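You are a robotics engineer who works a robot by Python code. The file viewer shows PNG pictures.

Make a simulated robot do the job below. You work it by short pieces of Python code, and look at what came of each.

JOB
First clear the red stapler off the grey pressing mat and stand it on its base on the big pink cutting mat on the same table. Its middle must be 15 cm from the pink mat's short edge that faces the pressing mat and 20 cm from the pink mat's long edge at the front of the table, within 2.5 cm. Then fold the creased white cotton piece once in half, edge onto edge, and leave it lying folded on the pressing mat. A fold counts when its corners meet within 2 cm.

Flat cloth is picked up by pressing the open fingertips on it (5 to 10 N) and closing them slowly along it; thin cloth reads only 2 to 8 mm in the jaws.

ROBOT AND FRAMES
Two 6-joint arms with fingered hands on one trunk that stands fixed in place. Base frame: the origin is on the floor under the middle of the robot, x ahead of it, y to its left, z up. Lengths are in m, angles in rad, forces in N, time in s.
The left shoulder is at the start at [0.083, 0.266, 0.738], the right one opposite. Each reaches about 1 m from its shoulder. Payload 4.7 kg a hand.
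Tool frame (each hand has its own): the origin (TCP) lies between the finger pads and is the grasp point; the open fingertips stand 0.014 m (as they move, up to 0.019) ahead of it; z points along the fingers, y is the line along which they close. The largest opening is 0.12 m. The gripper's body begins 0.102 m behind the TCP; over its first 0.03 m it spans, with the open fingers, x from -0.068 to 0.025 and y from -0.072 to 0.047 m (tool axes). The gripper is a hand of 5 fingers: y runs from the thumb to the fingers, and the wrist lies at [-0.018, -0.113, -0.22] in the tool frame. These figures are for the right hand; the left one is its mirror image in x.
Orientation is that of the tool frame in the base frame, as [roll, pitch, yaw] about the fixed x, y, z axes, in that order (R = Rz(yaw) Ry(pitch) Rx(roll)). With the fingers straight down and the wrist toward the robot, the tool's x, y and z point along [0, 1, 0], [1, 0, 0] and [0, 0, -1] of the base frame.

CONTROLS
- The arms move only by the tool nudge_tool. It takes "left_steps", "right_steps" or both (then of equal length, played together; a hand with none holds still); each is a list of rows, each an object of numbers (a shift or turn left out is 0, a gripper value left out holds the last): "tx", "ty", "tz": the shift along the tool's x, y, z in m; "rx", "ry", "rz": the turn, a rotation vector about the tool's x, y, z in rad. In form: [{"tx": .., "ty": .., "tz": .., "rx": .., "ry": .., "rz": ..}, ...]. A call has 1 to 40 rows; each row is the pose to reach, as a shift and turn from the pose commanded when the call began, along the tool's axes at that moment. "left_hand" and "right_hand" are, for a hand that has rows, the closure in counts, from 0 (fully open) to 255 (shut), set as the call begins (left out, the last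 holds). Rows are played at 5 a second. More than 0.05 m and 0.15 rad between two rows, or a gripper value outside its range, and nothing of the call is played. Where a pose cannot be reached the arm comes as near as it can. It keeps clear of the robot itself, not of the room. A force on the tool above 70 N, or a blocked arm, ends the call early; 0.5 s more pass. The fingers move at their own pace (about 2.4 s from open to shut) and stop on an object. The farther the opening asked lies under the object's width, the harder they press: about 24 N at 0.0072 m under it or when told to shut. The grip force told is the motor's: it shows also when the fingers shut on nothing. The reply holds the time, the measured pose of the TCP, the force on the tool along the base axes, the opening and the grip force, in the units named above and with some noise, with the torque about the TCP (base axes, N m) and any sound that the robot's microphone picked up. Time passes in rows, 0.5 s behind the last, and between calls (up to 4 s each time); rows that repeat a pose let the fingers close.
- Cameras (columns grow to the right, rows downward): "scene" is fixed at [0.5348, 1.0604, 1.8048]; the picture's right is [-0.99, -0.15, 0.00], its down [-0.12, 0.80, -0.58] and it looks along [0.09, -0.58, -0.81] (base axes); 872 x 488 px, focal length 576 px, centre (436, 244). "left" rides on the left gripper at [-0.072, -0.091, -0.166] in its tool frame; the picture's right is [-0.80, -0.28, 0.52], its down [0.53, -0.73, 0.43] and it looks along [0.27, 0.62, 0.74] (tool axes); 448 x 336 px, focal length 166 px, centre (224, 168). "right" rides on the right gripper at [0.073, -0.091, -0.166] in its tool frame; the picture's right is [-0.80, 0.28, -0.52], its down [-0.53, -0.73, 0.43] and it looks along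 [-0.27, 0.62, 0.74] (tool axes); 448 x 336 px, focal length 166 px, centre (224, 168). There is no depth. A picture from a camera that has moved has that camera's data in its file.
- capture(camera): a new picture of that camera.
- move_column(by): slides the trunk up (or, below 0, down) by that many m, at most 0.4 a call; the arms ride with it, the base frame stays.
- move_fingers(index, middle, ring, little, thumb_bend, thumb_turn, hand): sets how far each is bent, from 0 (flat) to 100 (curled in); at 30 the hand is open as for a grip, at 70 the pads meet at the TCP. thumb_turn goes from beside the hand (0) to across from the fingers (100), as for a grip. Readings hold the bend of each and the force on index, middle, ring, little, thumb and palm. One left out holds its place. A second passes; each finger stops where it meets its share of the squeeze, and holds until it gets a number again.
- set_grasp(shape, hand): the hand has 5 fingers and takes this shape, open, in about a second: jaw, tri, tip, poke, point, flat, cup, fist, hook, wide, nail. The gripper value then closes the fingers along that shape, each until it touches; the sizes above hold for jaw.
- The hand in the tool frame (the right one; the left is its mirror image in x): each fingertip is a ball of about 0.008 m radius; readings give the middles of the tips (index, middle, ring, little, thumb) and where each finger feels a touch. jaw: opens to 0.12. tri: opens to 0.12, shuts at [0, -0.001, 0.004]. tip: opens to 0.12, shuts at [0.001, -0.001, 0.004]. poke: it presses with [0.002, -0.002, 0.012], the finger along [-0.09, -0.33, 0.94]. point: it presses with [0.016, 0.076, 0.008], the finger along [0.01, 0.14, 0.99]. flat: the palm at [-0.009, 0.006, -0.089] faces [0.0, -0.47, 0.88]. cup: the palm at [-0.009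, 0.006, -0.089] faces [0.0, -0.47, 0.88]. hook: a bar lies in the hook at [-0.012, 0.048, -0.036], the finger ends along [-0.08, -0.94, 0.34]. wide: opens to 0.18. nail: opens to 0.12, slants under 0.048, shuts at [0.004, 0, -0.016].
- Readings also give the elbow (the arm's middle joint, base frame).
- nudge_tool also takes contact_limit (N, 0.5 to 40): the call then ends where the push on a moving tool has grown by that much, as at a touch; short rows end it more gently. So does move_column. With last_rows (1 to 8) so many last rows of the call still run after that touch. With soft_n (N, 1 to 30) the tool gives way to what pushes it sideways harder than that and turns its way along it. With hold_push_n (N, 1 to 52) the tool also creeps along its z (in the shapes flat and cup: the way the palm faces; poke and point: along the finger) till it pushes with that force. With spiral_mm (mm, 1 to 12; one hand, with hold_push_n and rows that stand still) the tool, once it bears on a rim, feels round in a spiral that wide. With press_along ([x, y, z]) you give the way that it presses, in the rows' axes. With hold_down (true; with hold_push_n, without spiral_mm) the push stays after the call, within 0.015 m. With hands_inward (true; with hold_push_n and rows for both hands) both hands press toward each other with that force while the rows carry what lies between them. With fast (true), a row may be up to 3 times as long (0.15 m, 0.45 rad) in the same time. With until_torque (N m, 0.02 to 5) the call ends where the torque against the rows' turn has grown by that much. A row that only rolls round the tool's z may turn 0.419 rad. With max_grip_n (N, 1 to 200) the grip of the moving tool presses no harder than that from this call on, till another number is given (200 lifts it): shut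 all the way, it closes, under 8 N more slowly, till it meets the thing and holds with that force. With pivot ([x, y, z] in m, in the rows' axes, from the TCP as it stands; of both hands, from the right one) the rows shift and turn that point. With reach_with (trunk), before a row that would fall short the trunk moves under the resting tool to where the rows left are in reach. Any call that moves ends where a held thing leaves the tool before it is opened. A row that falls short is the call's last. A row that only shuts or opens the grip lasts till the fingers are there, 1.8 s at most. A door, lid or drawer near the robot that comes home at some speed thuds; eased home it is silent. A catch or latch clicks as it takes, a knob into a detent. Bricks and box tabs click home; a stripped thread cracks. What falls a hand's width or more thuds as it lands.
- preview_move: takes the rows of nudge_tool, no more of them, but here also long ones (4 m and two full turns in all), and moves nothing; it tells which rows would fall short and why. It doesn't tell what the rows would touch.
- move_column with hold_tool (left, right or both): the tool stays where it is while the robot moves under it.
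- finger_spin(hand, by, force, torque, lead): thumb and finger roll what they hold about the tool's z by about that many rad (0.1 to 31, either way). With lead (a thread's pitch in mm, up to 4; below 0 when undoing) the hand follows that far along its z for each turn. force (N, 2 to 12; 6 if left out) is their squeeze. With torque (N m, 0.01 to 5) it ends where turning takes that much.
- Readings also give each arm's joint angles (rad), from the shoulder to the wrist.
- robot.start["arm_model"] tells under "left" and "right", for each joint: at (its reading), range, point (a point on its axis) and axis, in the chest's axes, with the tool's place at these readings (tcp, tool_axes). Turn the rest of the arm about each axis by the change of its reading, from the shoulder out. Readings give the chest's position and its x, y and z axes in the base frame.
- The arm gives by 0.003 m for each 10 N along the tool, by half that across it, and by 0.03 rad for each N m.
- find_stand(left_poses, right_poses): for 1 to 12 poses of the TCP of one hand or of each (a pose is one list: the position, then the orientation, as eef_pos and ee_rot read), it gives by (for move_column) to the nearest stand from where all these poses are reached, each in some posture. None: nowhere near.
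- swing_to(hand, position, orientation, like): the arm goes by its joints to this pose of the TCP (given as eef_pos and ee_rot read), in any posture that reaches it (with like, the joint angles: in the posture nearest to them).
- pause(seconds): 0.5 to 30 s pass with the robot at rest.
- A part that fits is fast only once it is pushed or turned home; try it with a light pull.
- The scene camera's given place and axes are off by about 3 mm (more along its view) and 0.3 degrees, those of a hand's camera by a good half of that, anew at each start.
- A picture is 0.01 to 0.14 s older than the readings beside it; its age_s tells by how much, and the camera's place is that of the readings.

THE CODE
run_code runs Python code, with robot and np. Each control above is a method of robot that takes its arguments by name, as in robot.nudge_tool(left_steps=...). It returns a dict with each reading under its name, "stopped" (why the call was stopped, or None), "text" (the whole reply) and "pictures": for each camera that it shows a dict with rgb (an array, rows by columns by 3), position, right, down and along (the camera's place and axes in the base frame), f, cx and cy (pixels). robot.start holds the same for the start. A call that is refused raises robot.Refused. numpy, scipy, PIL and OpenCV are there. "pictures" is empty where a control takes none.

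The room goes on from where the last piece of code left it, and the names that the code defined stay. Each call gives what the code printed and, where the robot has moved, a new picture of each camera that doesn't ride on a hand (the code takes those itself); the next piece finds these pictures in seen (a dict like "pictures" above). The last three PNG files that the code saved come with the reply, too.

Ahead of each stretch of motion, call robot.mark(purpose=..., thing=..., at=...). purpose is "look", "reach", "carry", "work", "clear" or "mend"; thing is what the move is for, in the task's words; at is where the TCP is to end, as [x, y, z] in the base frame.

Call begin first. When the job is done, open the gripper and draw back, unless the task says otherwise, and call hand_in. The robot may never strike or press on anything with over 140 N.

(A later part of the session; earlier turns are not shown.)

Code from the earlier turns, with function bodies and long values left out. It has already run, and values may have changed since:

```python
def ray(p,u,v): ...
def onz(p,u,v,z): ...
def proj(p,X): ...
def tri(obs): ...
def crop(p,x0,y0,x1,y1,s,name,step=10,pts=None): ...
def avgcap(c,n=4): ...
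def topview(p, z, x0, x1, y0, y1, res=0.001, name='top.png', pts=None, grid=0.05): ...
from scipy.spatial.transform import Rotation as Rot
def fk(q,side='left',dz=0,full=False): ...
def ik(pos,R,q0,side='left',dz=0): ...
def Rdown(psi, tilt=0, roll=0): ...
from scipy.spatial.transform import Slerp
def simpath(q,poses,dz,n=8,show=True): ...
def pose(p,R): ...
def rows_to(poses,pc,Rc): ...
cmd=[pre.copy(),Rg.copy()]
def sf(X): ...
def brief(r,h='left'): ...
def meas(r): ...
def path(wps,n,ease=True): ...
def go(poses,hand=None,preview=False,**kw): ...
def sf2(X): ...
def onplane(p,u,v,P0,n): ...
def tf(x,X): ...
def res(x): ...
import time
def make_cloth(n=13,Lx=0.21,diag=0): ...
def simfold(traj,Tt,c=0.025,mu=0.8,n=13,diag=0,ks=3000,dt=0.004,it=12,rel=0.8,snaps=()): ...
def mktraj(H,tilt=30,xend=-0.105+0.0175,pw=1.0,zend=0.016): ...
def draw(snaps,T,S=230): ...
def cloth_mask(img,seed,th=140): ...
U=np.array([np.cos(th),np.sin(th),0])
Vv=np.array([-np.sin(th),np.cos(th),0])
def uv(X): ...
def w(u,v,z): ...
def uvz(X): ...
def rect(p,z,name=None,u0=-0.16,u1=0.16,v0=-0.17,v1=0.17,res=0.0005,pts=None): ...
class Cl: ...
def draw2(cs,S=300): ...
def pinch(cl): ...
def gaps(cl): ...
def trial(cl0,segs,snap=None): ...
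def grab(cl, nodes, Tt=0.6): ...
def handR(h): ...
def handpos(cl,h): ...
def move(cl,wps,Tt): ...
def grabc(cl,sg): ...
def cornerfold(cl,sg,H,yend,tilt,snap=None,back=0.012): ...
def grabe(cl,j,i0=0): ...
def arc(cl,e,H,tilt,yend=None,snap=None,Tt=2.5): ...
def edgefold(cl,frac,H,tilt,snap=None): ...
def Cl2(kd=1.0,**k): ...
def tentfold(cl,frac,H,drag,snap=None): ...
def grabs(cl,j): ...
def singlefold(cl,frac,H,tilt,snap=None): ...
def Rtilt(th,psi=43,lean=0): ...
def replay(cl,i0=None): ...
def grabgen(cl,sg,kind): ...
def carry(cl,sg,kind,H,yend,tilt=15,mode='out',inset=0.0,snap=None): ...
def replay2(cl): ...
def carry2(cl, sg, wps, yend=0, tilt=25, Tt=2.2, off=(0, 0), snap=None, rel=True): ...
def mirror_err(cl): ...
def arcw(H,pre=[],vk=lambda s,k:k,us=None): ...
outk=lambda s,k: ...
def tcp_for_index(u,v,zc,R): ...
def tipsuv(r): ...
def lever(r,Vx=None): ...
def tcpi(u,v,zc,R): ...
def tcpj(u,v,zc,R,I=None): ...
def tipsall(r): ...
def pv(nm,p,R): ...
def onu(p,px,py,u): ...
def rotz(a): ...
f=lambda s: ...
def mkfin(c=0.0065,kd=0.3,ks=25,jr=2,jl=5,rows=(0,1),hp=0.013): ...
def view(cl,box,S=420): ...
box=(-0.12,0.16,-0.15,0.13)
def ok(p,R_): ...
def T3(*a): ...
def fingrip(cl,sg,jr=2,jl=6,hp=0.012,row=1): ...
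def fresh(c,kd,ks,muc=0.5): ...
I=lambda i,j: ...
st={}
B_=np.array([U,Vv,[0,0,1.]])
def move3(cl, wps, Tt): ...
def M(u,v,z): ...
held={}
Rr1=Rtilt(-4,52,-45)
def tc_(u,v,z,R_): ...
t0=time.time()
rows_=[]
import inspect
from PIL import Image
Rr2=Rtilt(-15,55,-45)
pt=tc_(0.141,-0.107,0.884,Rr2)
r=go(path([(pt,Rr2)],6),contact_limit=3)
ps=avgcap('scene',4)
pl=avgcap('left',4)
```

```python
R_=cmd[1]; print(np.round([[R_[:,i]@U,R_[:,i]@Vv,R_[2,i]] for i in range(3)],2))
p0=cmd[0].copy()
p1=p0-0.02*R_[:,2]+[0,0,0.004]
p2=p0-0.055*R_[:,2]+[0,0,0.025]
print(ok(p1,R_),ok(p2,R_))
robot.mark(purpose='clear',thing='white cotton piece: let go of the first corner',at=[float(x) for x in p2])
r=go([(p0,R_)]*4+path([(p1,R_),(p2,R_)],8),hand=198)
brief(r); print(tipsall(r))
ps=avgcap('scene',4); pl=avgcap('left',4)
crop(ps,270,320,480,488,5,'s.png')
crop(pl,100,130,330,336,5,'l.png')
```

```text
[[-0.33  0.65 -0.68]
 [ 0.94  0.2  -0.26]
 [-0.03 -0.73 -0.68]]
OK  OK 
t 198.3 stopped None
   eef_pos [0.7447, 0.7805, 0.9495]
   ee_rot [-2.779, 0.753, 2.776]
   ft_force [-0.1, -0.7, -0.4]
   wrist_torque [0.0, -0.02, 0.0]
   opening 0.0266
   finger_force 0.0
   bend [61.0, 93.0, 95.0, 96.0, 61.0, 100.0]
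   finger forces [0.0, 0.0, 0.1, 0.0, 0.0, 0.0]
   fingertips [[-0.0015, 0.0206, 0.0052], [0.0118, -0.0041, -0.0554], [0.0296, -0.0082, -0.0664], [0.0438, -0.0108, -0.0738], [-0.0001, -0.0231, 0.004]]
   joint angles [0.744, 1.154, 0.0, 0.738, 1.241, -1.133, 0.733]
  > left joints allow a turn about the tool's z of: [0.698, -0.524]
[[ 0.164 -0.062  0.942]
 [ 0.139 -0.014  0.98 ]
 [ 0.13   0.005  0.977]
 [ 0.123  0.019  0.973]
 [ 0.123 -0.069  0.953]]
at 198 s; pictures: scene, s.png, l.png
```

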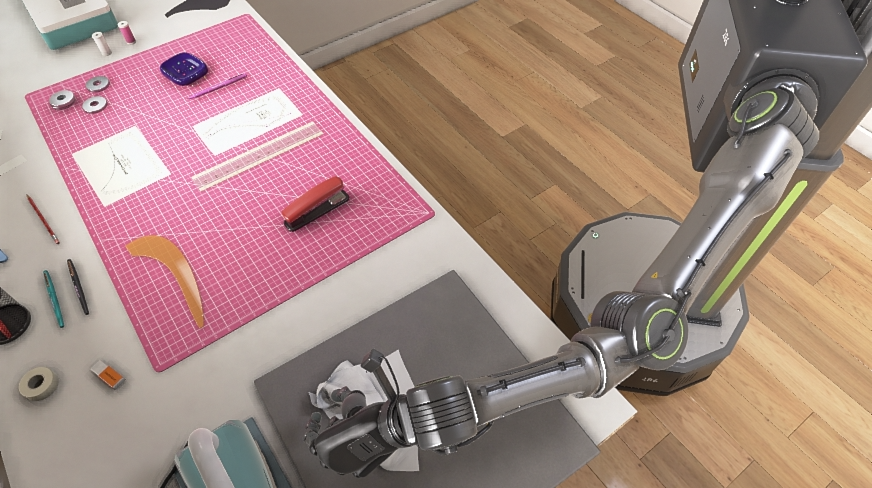

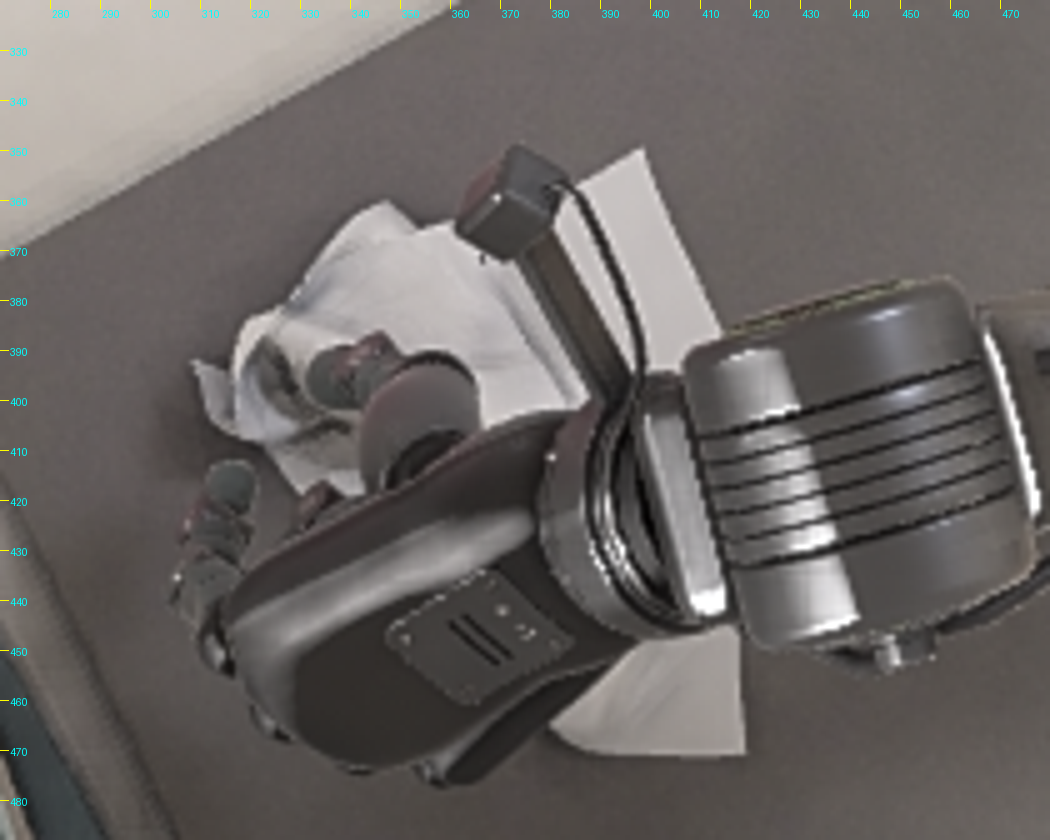

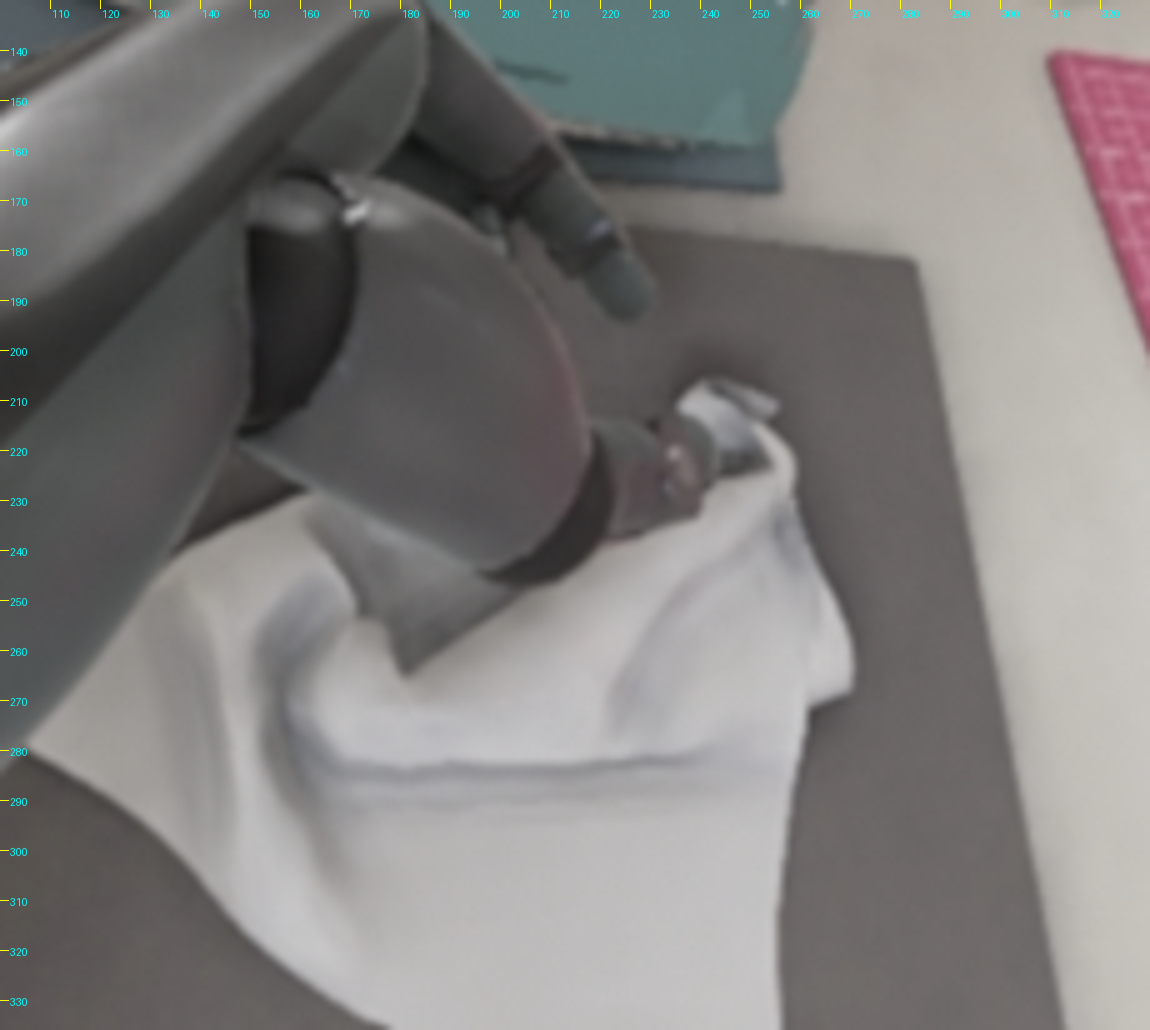

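```python
print('c1',T3((ps,308.5,392),(pl,255.5,211)))
print('fold right end',T3((ps,347.5,360),(pl,270.5,268)))
print('c2 px scene',proj(ps,w(0.154,-0.126,0.863)),'left',proj(pl,w(0.154,-0.126,0.863)))
print('c3',uv(onz(ps,398.5,349.5,0.863)), 'left-near',uv(onz(ps,419,471,0.863)))
crop(ps,295,350,365,430,14,'s.png',pts=[proj(ps,w(0.154,-0.126,0.863))])
crop(pl,210,190,290,280,12,'l.png',pts=[proj(pl,w(0.154,-0.126,0.863))])
rect(pl,0.865,'r.png',u0=-0.08,u1=0.22,v0=-0.2,v1=0.15,res=0.0004)
```

```text
c1 (array([ 0.155, -0.133,  0.877]), array([[-0. , -0.1],
       [-0.1, -0. ]]))
fold right end (array([ 0.071, -0.15 ,  0.871]), array([[ 0.1, -0.2],
       [-0.2, -0.3]]))
c2 px scene [312.385 398.394] left [248.056 213.258]
c3 [-0.014 -0.12 ] left-near [0.07  0.074]
at 198 s; pictures: s.png, l.png, r.png
```

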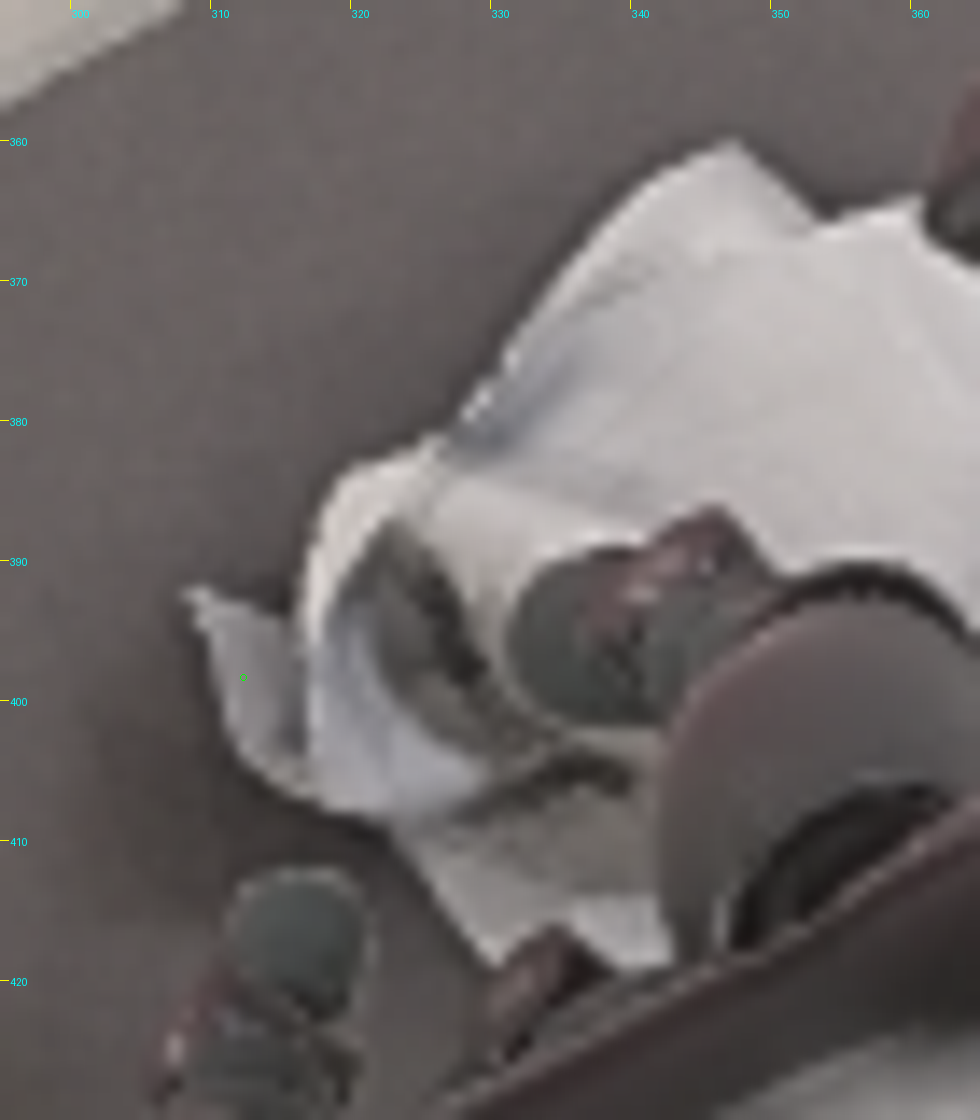

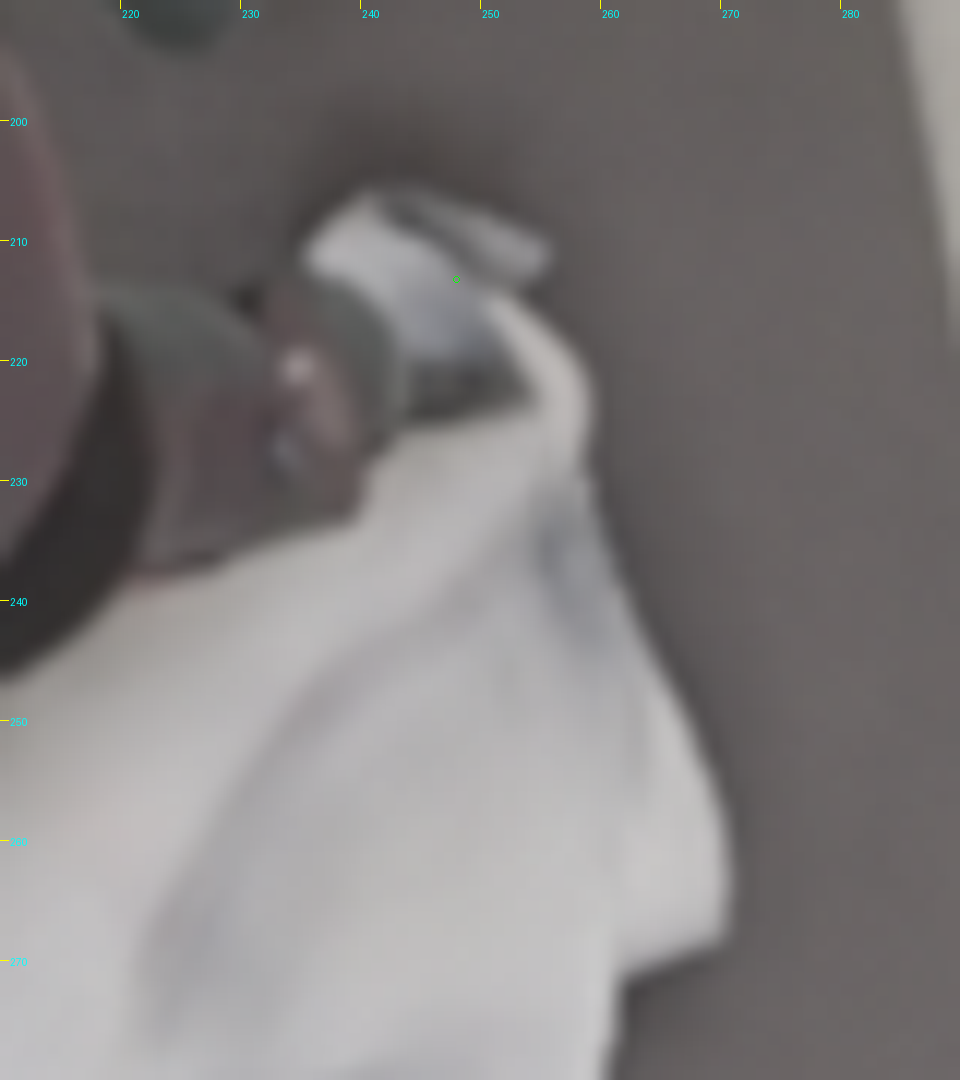

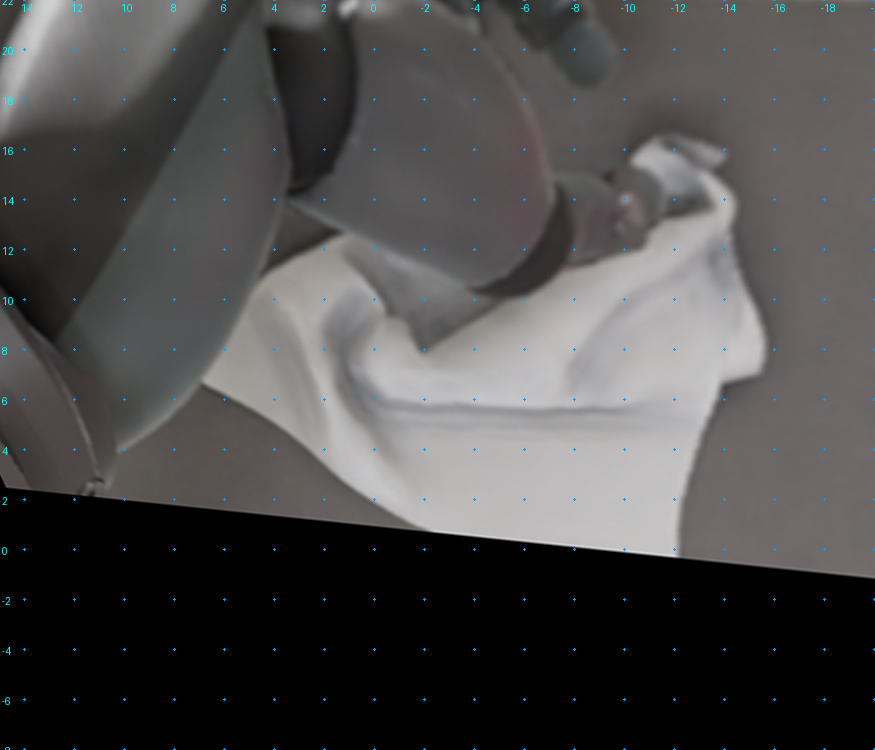

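```python
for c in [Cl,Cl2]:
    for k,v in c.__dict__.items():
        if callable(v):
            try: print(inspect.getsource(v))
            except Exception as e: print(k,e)
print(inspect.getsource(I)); print(B_); print(box)
for k,cl in st.items(): print(k,cl.kd if hasattr(cl,'kd') else None, {a:b for a,b in cl.__dict__.items() if np.isscalar(b)})
Image.fromarray(np.hstack([view(cl,box) for cl in st.values()])).save('m.png')
```

```text
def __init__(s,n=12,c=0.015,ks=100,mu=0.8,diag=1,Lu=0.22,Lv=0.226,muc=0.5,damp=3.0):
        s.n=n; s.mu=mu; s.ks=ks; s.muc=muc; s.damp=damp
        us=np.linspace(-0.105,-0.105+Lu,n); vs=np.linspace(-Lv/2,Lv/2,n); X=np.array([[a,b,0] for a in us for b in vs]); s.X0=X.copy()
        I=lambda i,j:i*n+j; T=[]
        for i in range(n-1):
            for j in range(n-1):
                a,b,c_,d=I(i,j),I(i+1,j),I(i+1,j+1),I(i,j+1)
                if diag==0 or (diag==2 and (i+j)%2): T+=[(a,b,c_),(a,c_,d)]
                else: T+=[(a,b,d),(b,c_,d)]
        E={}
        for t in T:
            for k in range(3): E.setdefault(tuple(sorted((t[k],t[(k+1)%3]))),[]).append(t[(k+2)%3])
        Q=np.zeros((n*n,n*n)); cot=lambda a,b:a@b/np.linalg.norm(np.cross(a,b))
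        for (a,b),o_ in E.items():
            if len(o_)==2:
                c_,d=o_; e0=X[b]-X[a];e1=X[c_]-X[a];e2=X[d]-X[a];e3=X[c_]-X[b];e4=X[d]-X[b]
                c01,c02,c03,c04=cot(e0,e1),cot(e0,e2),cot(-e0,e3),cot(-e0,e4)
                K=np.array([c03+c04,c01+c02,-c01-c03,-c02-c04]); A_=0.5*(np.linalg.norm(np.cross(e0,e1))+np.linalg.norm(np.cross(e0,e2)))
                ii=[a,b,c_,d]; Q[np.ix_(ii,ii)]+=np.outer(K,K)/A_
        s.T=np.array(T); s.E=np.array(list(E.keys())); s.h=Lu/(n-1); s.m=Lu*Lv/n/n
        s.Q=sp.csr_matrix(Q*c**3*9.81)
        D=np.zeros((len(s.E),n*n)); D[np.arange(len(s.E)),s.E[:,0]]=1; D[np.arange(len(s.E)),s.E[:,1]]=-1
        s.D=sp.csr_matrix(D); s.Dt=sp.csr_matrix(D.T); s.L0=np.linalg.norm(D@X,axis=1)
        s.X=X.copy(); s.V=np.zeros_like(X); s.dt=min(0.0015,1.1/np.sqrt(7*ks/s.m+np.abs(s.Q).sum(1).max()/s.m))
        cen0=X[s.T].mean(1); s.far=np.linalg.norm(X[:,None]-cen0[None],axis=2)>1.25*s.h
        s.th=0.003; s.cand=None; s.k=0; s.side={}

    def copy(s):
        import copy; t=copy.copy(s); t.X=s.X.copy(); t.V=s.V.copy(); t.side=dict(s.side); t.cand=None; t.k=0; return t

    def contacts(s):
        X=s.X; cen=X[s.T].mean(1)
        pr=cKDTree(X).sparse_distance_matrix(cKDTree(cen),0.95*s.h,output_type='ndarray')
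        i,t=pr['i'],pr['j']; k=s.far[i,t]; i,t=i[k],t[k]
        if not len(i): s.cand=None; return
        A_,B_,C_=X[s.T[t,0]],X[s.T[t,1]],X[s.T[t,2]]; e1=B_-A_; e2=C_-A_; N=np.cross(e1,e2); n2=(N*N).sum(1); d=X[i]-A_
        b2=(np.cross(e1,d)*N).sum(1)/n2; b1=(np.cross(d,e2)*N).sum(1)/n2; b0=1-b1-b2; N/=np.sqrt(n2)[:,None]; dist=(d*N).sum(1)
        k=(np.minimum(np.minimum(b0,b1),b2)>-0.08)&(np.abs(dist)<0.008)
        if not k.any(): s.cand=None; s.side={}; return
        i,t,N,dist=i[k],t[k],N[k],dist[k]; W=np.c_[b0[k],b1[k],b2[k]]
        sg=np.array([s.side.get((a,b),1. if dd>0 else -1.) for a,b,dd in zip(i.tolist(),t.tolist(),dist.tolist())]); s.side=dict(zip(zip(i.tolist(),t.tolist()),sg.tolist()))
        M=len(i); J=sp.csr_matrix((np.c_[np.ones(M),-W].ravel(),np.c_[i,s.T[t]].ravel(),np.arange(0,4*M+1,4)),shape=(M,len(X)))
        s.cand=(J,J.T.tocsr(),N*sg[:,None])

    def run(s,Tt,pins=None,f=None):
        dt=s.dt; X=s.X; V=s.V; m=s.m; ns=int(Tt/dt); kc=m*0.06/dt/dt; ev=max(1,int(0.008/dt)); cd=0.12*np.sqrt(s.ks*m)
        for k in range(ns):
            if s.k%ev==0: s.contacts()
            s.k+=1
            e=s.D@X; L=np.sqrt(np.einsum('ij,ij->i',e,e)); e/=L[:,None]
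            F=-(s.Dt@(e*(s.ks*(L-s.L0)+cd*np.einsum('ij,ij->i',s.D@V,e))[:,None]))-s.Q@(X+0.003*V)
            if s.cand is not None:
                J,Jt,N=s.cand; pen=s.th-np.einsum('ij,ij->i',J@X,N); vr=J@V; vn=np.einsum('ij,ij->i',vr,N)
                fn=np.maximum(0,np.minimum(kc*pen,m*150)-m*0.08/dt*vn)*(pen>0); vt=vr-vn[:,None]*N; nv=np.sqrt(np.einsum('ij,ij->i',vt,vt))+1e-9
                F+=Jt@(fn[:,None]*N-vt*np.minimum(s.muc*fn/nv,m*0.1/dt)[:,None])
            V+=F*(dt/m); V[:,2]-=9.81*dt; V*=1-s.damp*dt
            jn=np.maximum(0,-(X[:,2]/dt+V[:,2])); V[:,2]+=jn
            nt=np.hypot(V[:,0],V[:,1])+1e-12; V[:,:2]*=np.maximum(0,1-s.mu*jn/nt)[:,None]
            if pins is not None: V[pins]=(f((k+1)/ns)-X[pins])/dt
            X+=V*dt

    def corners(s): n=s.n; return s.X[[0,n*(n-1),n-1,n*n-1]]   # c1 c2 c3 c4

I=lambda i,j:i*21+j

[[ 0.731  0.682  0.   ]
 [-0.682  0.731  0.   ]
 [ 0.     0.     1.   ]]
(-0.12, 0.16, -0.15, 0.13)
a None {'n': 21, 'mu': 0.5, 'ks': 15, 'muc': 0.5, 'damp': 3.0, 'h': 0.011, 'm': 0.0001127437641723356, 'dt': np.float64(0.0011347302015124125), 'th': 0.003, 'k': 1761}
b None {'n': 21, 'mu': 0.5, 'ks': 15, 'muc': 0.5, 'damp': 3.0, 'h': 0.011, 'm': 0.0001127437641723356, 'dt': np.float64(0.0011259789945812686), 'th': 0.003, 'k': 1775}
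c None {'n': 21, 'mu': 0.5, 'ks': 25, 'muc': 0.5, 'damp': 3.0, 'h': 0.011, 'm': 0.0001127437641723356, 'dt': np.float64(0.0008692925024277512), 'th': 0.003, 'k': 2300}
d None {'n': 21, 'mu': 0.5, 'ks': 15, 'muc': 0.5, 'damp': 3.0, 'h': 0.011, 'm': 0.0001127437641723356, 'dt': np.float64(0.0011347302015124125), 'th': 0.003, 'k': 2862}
at 198 s; pictures: m.png
```

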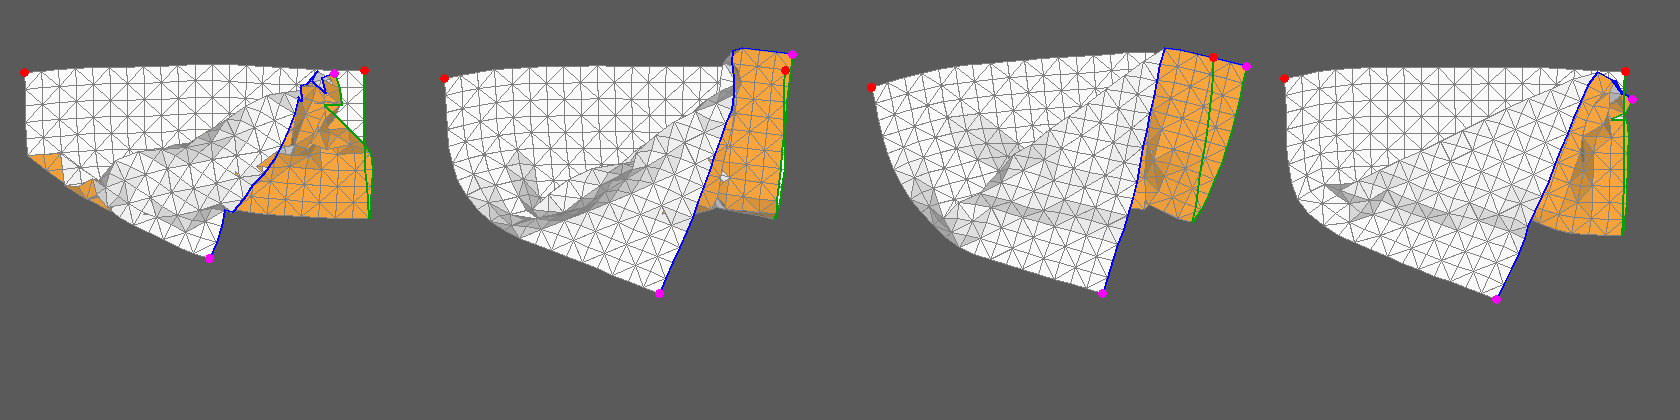

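```python
import time
def dragn(cl,nodes,d,Tt,z=None):
    P0=cl.X[nodes].copy(); d=np.array(d,float)
    def f(s):
        X=P0+d*(0.5-0.5*np.cos(np.pi*s))
        if z is not None: X[:,2]=P0[:,2]+(z-P0[:,2])*min(1,s*5)
        return X
    cl.run(Tt,nodes,f)
def fingripg(cl,N,sgn,jr=2,jl=6,hp=0.012,row=1):
    # N(row,j): node index, j along the pleated hem from the tip
    a=cl.X[N(0,jl+1)]-cl.X[N(0,0)]; a[2]=0; a/=np.linalg.norm(a)
    b=cl.X[N(2,jl)]-cl.X[N(0,jl)]; b[2]=0; b-=a*(a@b); b/=np.linalg.norm(b)
    base=cl.X[N(row,jl)].copy(); base[2]=0; base-=a*0.006
    jc=(jr+jl)//2
    nodes=[N(row,jr),N(row,jl),N(0,jr),N(0,jl),N(row,jc),N(0,jc)]; P0=cl.X[nodes].copy(); h=cl.h
    G=np.array([base-a*0.002+[0,0,hp],base+a*0.002+[0,0,hp],base-a*0.002-b*h+[0,0,hp],base+a*0.002-b*h+[0,0,hp],base+[0,0,hp+1.85*h],base-b*h+[0,0,hp+1.85*h]])
    def f(s):
        X=P0*(1-s)+G*s; X[:,2]=P0[:,2]+(G[:,2]-P0[:,2])*np.sqrt(max(0,1-(1-s)**2)); return X
    cl.run(0.6,nodes,f); cl.pins=nodes[:4]; cl.run(0.15,cl.pins,lambda s:G[:4])
    cl.hand=np.r_[G[:2].mean(0),0,0]; cl.loc=cl.X[cl.pins]-cl.hand[:3]
    return cl,np.degrees(np.arctan2(a[1],a[0]))
def Mi(x): return np.round(np.array(x)+[0.036,-0.008,0],3)
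now={}
t0=time.time()
for k in ['a','d']:
    cl=st[k].copy()
    c3n,c4n,c2n=I(0,20),I(20,20),I(20,0)
    nodes=[c3n,c4n,c2n,I(20,13),0]
    tg=np.array([M(-0.016,-0.12,0.862),M(0.066,0.078,0.862),M(0.154,-0.126,0.862),M(0.125,0.015,0.862),M(0.155,-0.133,0.875)])
    P0=cl.X[nodes].copy()
    cl.run(1.2,nodes,lambda s:P0+(tg-P0)*(0.5-0.5*np.cos(np.pi*s))); cl.run(0.4)
    now[k]=cl; print(k,Mi(cl.corners()))
print(time.time()-t0)
box=(-0.12,0.18,-0.17,0.14)
ims=[view(cl,box) for cl in now.values()]
aft={}
for k,c0 in now.items():
    cl=c0.copy(); d=M(0.112,0.096,0.862)-cl.X[c4n]; d[2]=0
    dragn(cl,[c4n],d,1.0); cl.run(0.3); aft[k]=cl; print(k,Mi(cl.corners())); ims.append(view(cl,box))
Image.fromarray(np.hstack(ims)).save('m.png')
```

```text
a [[ 0.14  -0.134  0.   ]
 [ 0.149 -0.121  0.   ]
 [-0.002 -0.099  0.   ]
 [ 0.072  0.078  0.   ]]
d [[ 0.145 -0.125 -0.   ]
 [ 0.15  -0.121  0.   ]
 [-0.014 -0.097  0.   ]
 [ 0.069  0.076  0.   ]]
4.578633069992065
a [[ 0.139 -0.132  0.   ]
 [ 0.149 -0.121  0.   ]
 [-0.    -0.096  0.   ]
 [ 0.098  0.09   0.   ]]
d [[ 0.145 -0.124 -0.   ]
 [ 0.15  -0.121  0.   ]
 [-0.014 -0.092  0.   ]
 [ 0.095  0.093  0.   ]]
at 198 s; pictures: m.png
```

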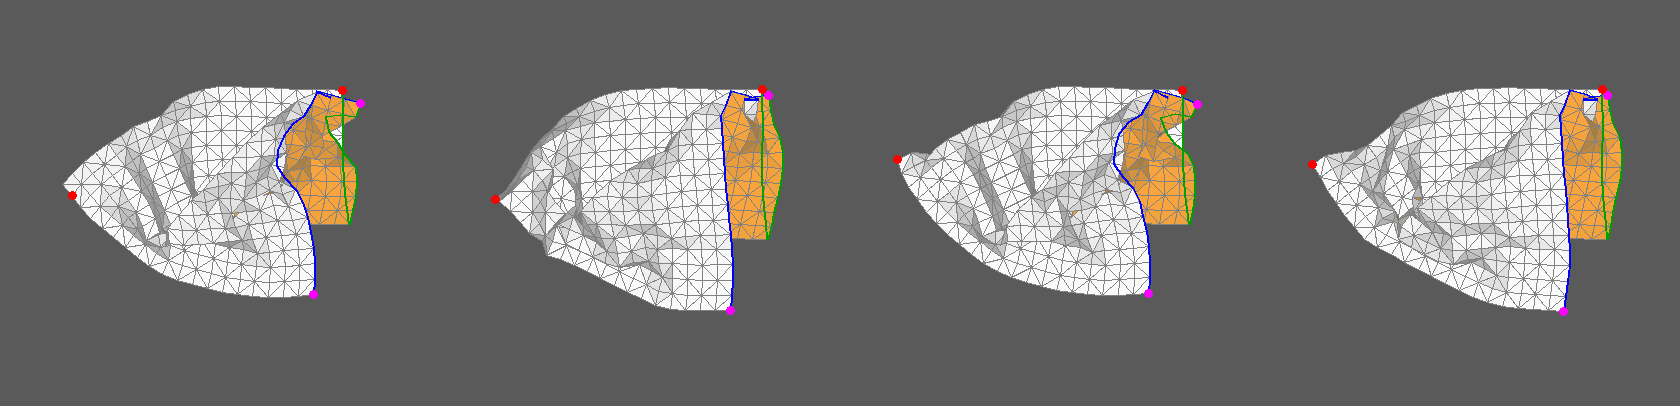

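```python
IT=np.array([-0.0015,0.025,0.005])
for nm,(u_,v_) in {'c4':(0.072,0.066),'c4e':(0.112,0.09),'c3':(0.0,-0.085),'c3e':(0.012,-0.04)}.items():
    print(nm)
    for lean in (-20,0,15,32):
        print('  lean',lean,[ (psi,ok(tcpj(u_,v_,0.872,Rtilt(-13,psi,lean),IT),Rtilt(-13,psi,lean))) for psi in (-75,-60,-45,-30,-10,10,30,50)])
```

```text
c4
  lean -20 [(-75, '154'), (-60, '154'), (-45, '151'), (-30, '147'), (-10, '130'), (10, ' 43'), (30, 'OK '), (50, 'OK ')]
  lean 0 [(-75, '149'), (-60, '148'), (-45, '144'), (-30, '133'), (-10, 'OK '), (10, 'OK '), (30, 'OK '), (50, 'OK ')]
  lean 15 [(-75, '141'), (-60, '135'), (-45, '116'), (-30, 'OK '), (-10, 'OK '), (10, 'OK '), (30, 'OK '), (50, 'OK ')]
  lean 32 [(-75, ' 93'), (-60, 'OK '), (-45, 'OK '), (-30, 'OK '), (-10, 'OK '), (10, 'OK '), (30, 'OK '), (50, 'OK ')]
c4e
  lean -20 [(-75, '168'), (-60, '169'), (-45, '168'), (-30, '164'), (-10, '152'), (10, '125'), (30, ' 26'), (50, 'OK ')]
  lean 0 [(-75, '164'), (-60, '163'), (-45, '159'), (-30, '154'), (-10, '139'), (10, ' 83'), (30, 'OK '), (50, 'OK ')]
  lean 15 [(-75, '158'), (-60, '156'), (-45, '151'), (-30, '137'), (-10, 'OK '), (10, 'OK '), (30, 'OK '), (50, 'OK ')]
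  lean 32 [(-75, '138'), (-60, '122'), (-45, 'OK '), (-30, 'OK '), (-10, 'OK '), (10, 'OK '), (30, 'OK '), (50, 'OK ')]
c3
  lean -20 [(-75, '124'), (-60, '121'), (-45, '115'), (-30, ' 82'), (-10, 'OK '), (10, 'OK '), (30, 'OK '), (50, 'OK ')]
  lean 0 [(-75, '112'), (-60, ' 93'), (-45, 'OK '), (-30, 'OK '), (-10, 'OK '), (10, 'OK '), (30, 'OK '), (50, 'OK ')]
  lean 15 [(-75, 'OK '), (-60, 'OK '), (-45, 'OK '), (-30, 'OK '), (-10, 'OK '), (10, 'OK '), (30, 'OK '), (50, 'OK ')]
  lean 32 [(-75, 'OK '), (-60, 'OK '), (-45, 'OK '), (-30, 'OK '), (-10, 'OK '), (10, 'OK '), (30, 'OK '), (50, ' 10')]
c3e
  lean -20 [(-75, '121'), (-60, '122'), (-45, '116'), (-30, '100'), (-10, 'OK '), (10, 'OK '), (30, 'OK '), (50, 'OK ')]
  lean 0 [(-75, '113'), (-60, '103'), (-45, 'OK '), (-30, 'OK '), (-10, 'OK '), (10, 'OK '), (30, 'OK '), (50, 'OK ')]
  lean 15 [(-75, 'OK '), (-60, 'OK '), (-45, 'OK '), (-30, 'OK '), (-10, 'OK '), (10, 'OK '), (30, 'OK '), (50, 'OK ')]
  lean 32 [(-75, 'OK '), (-60, 'OK '), (-45, 'OK '), (-30, 'OK '), (-10, 'OK '), (10, 'OK '), (30, 'OK '), (50, 'OK ')]
at 198 s; pictures: scene
```

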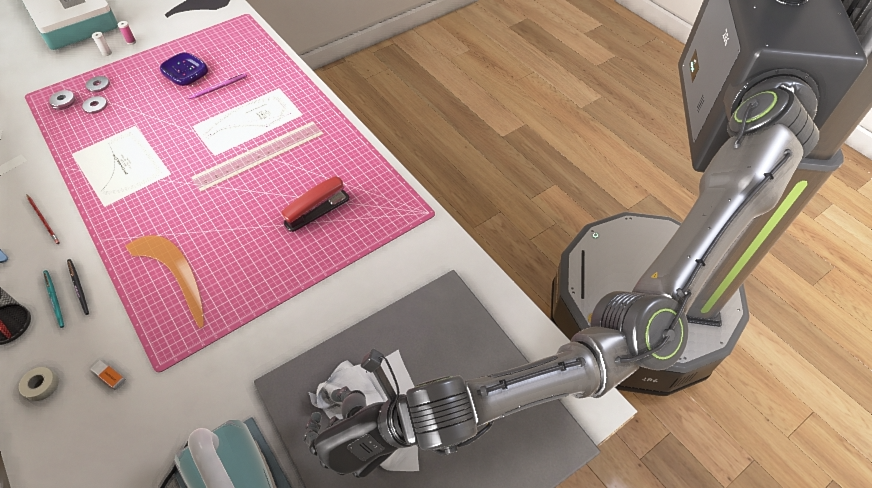

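```python
R4=Rtilt(-13,18,12)
IT=np.array([-0.0015,0.0245,0.005])
ph=tcpj(0.072,0.065,0.90,R4,IT)
print(ok(ph,R4),ok(tcpj(0.115,0.09,0.872,R4,IT),R4))
Rm_=Slerp([0,1],Rot.from_matrix([cmd[1],R4]))(0.55).as_matrix()
pm=tcpj(0.11,0.01,0.945,Rm_,IT)
ps_=path([(pm,Rm_),(ph,R4)],14)
go(ps_,preview=True)
robot.mark(purpose='reach',thing='white cotton piece: far left corner',at=[float(x) for x in tcpj(0.072,0.065,0.872,R4,IT)])
r=go(ps_,hand=183)
brief(r); print(tipsall(r))
ps=avgcap('scene',4); pl=avgcap('left',4)
crop(ps,280,320,480,488,5,'s.png')
Image.fromarray(np.uint8(pl['rgb'])).resize((1344,1008),Image.LANCZOS).save('l.png')
rect(pl,0.865,'r.png',u0=-0.08,u1=0.22,v0=-0.2,v1=0.15,res=0.0004)
```

```text
OK  OK 
every row is in reach
left fingertips at the last pose, as now bent (base frame): [[0.604, 0.823, 0.901], [0.594, 0.819, 0.967], [0.588, 0.834, 0.982], [0.585, 0.846, 0.993], [0.563, 0.811, 0.912]]
t 201.4 stopped None
   eef_pos [0.5857, 0.8149, 0.9107]
   ee_rot [-2.909, -0.2, 1.834]
   ft_force [0.4, 0.3, 0.1]
   wrist_torque [0.01, -0.01, 0.04]
   opening 0.0326
   finger_force 0.0
   bend [58.0, 93.0, 95.0, 96.0, 59.0, 100.0]
   finger forces [0.0, 0.1, 0.0, 0.0, 0.1, 0.0]
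   fingertips [[0.0008, 0.0241, 0.0041], [0.0118, -0.0041, -0.0554], [0.0296, -0.0082, -0.0664], [0.0438, -0.0108, -0.0738], [-0.0003, -0.026, 0.004]]
   joint angles [0.555, 1.248, 0.0, 1.126, 0.916, -1.506, -0.084]
  > left joints allow a turn about the tool's z of: [0.698, -1.92]
[[0.073 0.064 0.902]
 [0.06  0.068 0.967]
 [0.066 0.083 0.982]
 [0.071 0.094 0.992]
 [0.028 0.084 0.913]]
at 201 s; pictures: scene, s.png, l.png, r.png
```

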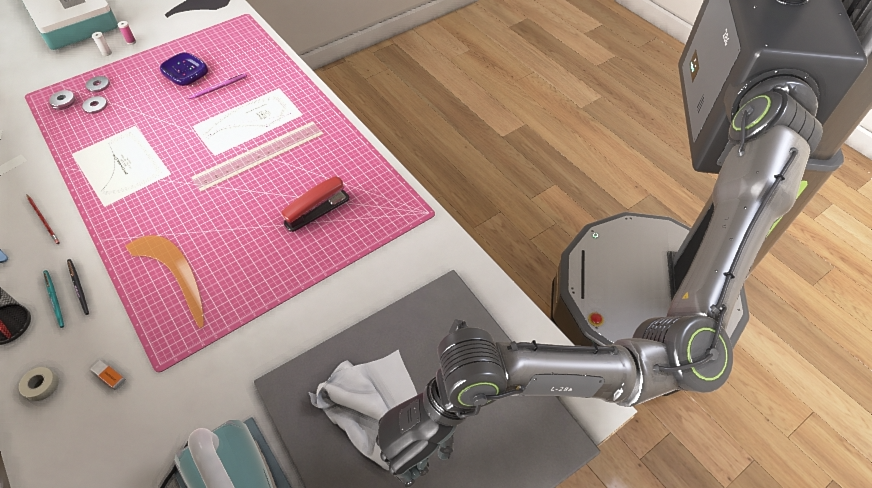

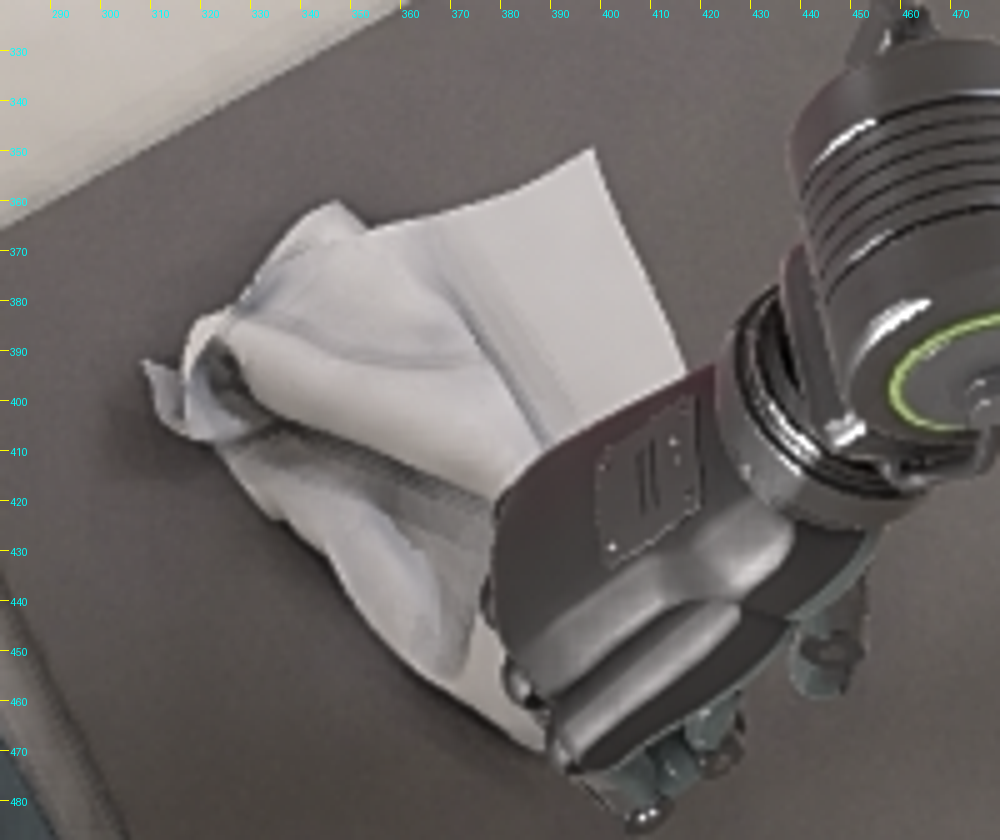

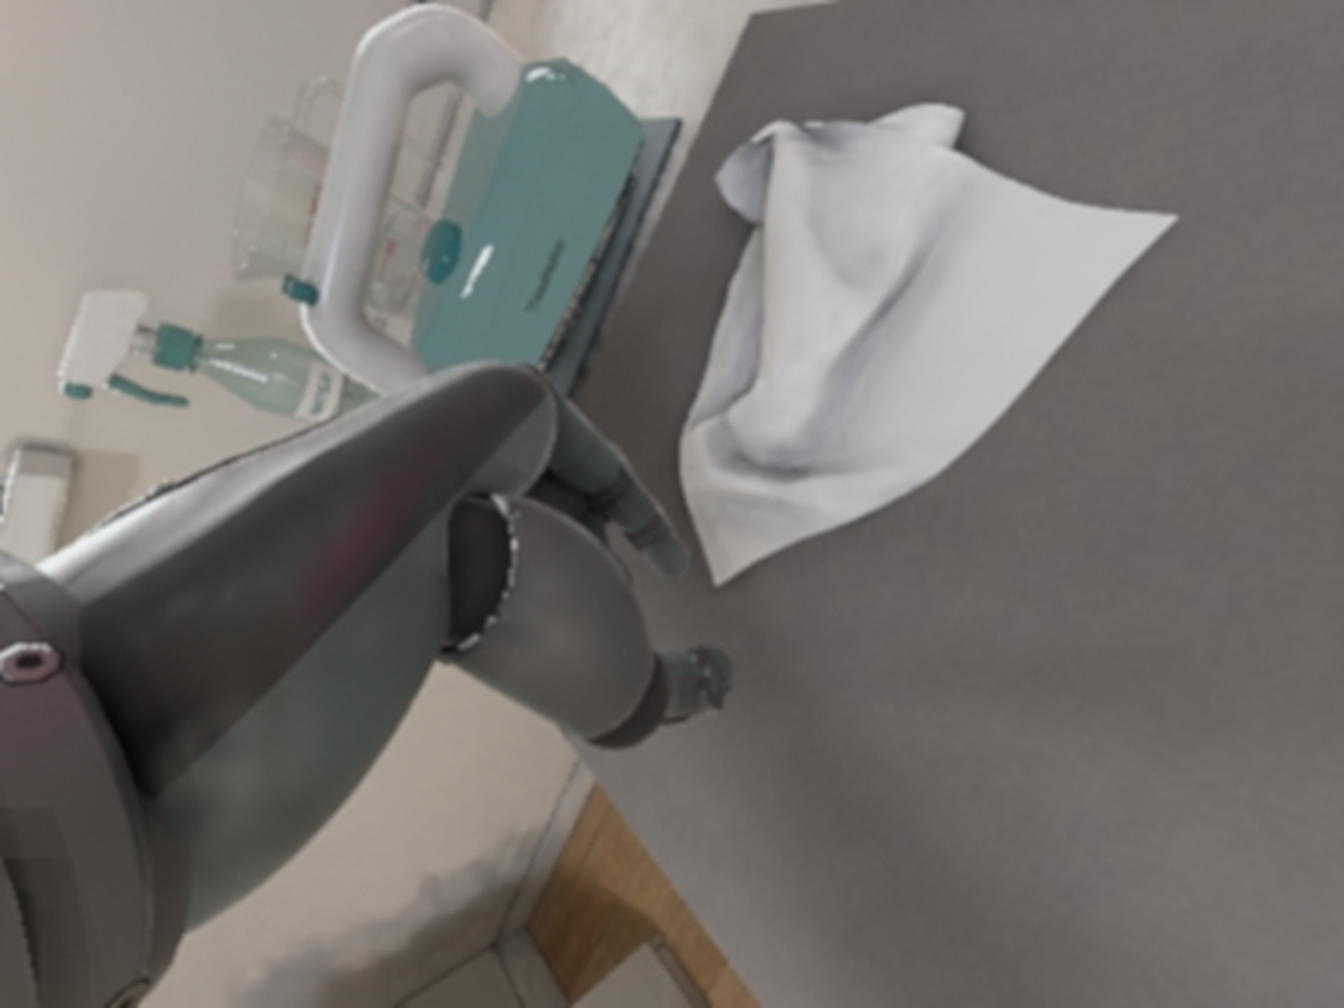

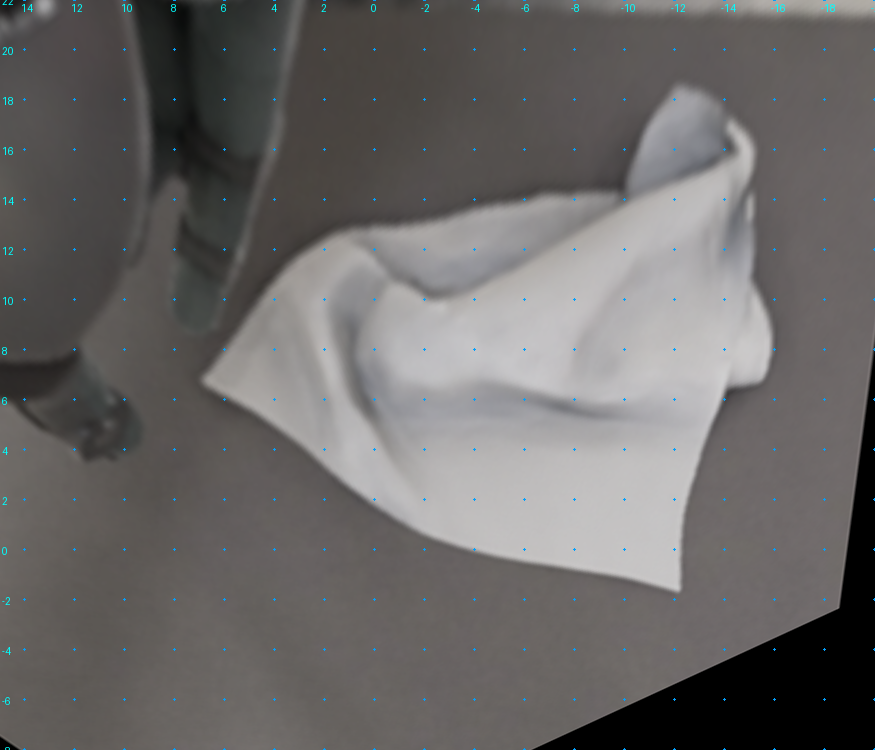

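```python
IT=np.array([0.0005,0.0243,0.0043])
R4e=Rtilt(-13,-6,18)
print(ok(tcpj(0.113,0.089,0.872,R4e,IT),R4e))
robot.mark(purpose='reach',thing='white cotton piece: far left corner',at=[float(x) for x in tcpj(0.070,0.0615,0.871,R4,IT)])
zs=[0.893,0.886,0.881,0.878,0.876,0.874,0.872,0.870,0.868,0.866]
r=go([(tcpj(0.070,0.0615,z,R4,IT),R4) for z in zs],contact_limit=3)
brief(r); print(tipsall(r))
pl=avgcap('left',4); crop(pl,190,140,290,240,9,'l.png')
```

```text
OK 
t 204.2 stopped stopped in row 10 (left hand): the force on the tool changed by as much as was asked; the commanded pose now lies on the row's line, as far along as the tool got
   eef_pos [0.5872, 0.8109, 0.8831]
   ee_rot [-2.911, -0.201, 1.833]
   ft_force [0.3, 0.3, 1.3]
   wrist_torque [0.01, -0.03, -0.01]
   opening 0.0324
   finger_force 0.2
   bend [58.0, 93.0, 95.0, 96.0, 59.0, 100.0]
   finger forces [1.5, 0.0, 0.0, 0.0, 0.1, 0.0]
   fingertips [[0.0008, 0.0241, 0.0041], [0.0118, -0.0041, -0.0554], [0.0296, -0.0082, -0.0664], [0.0438, -0.0108, -0.0738], [-0.0003, -0.026, 0.004]]
   joint angles [0.517, 1.22, 0.0, 1.138, 0.904, -1.468, -0.068]
  > left_touch: [[-0.0034, 0.0271, 0.0143], -, -, -, -]
  > left joints allow a turn about the tool's z of: [0.698, -1.92]
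  > stopped in row 10 (left hand): the force on the tool changed by as much as was asked; the commanded pose now lies on the row's line, as far along as the tool got
[[0.071 0.06  0.874]
 [0.058 0.065 0.939]
 [0.064 0.079 0.954]
 [0.069 0.09  0.965]
 [0.027 0.08  0.885]]
at 204 s; pictures: scene, l.png
```

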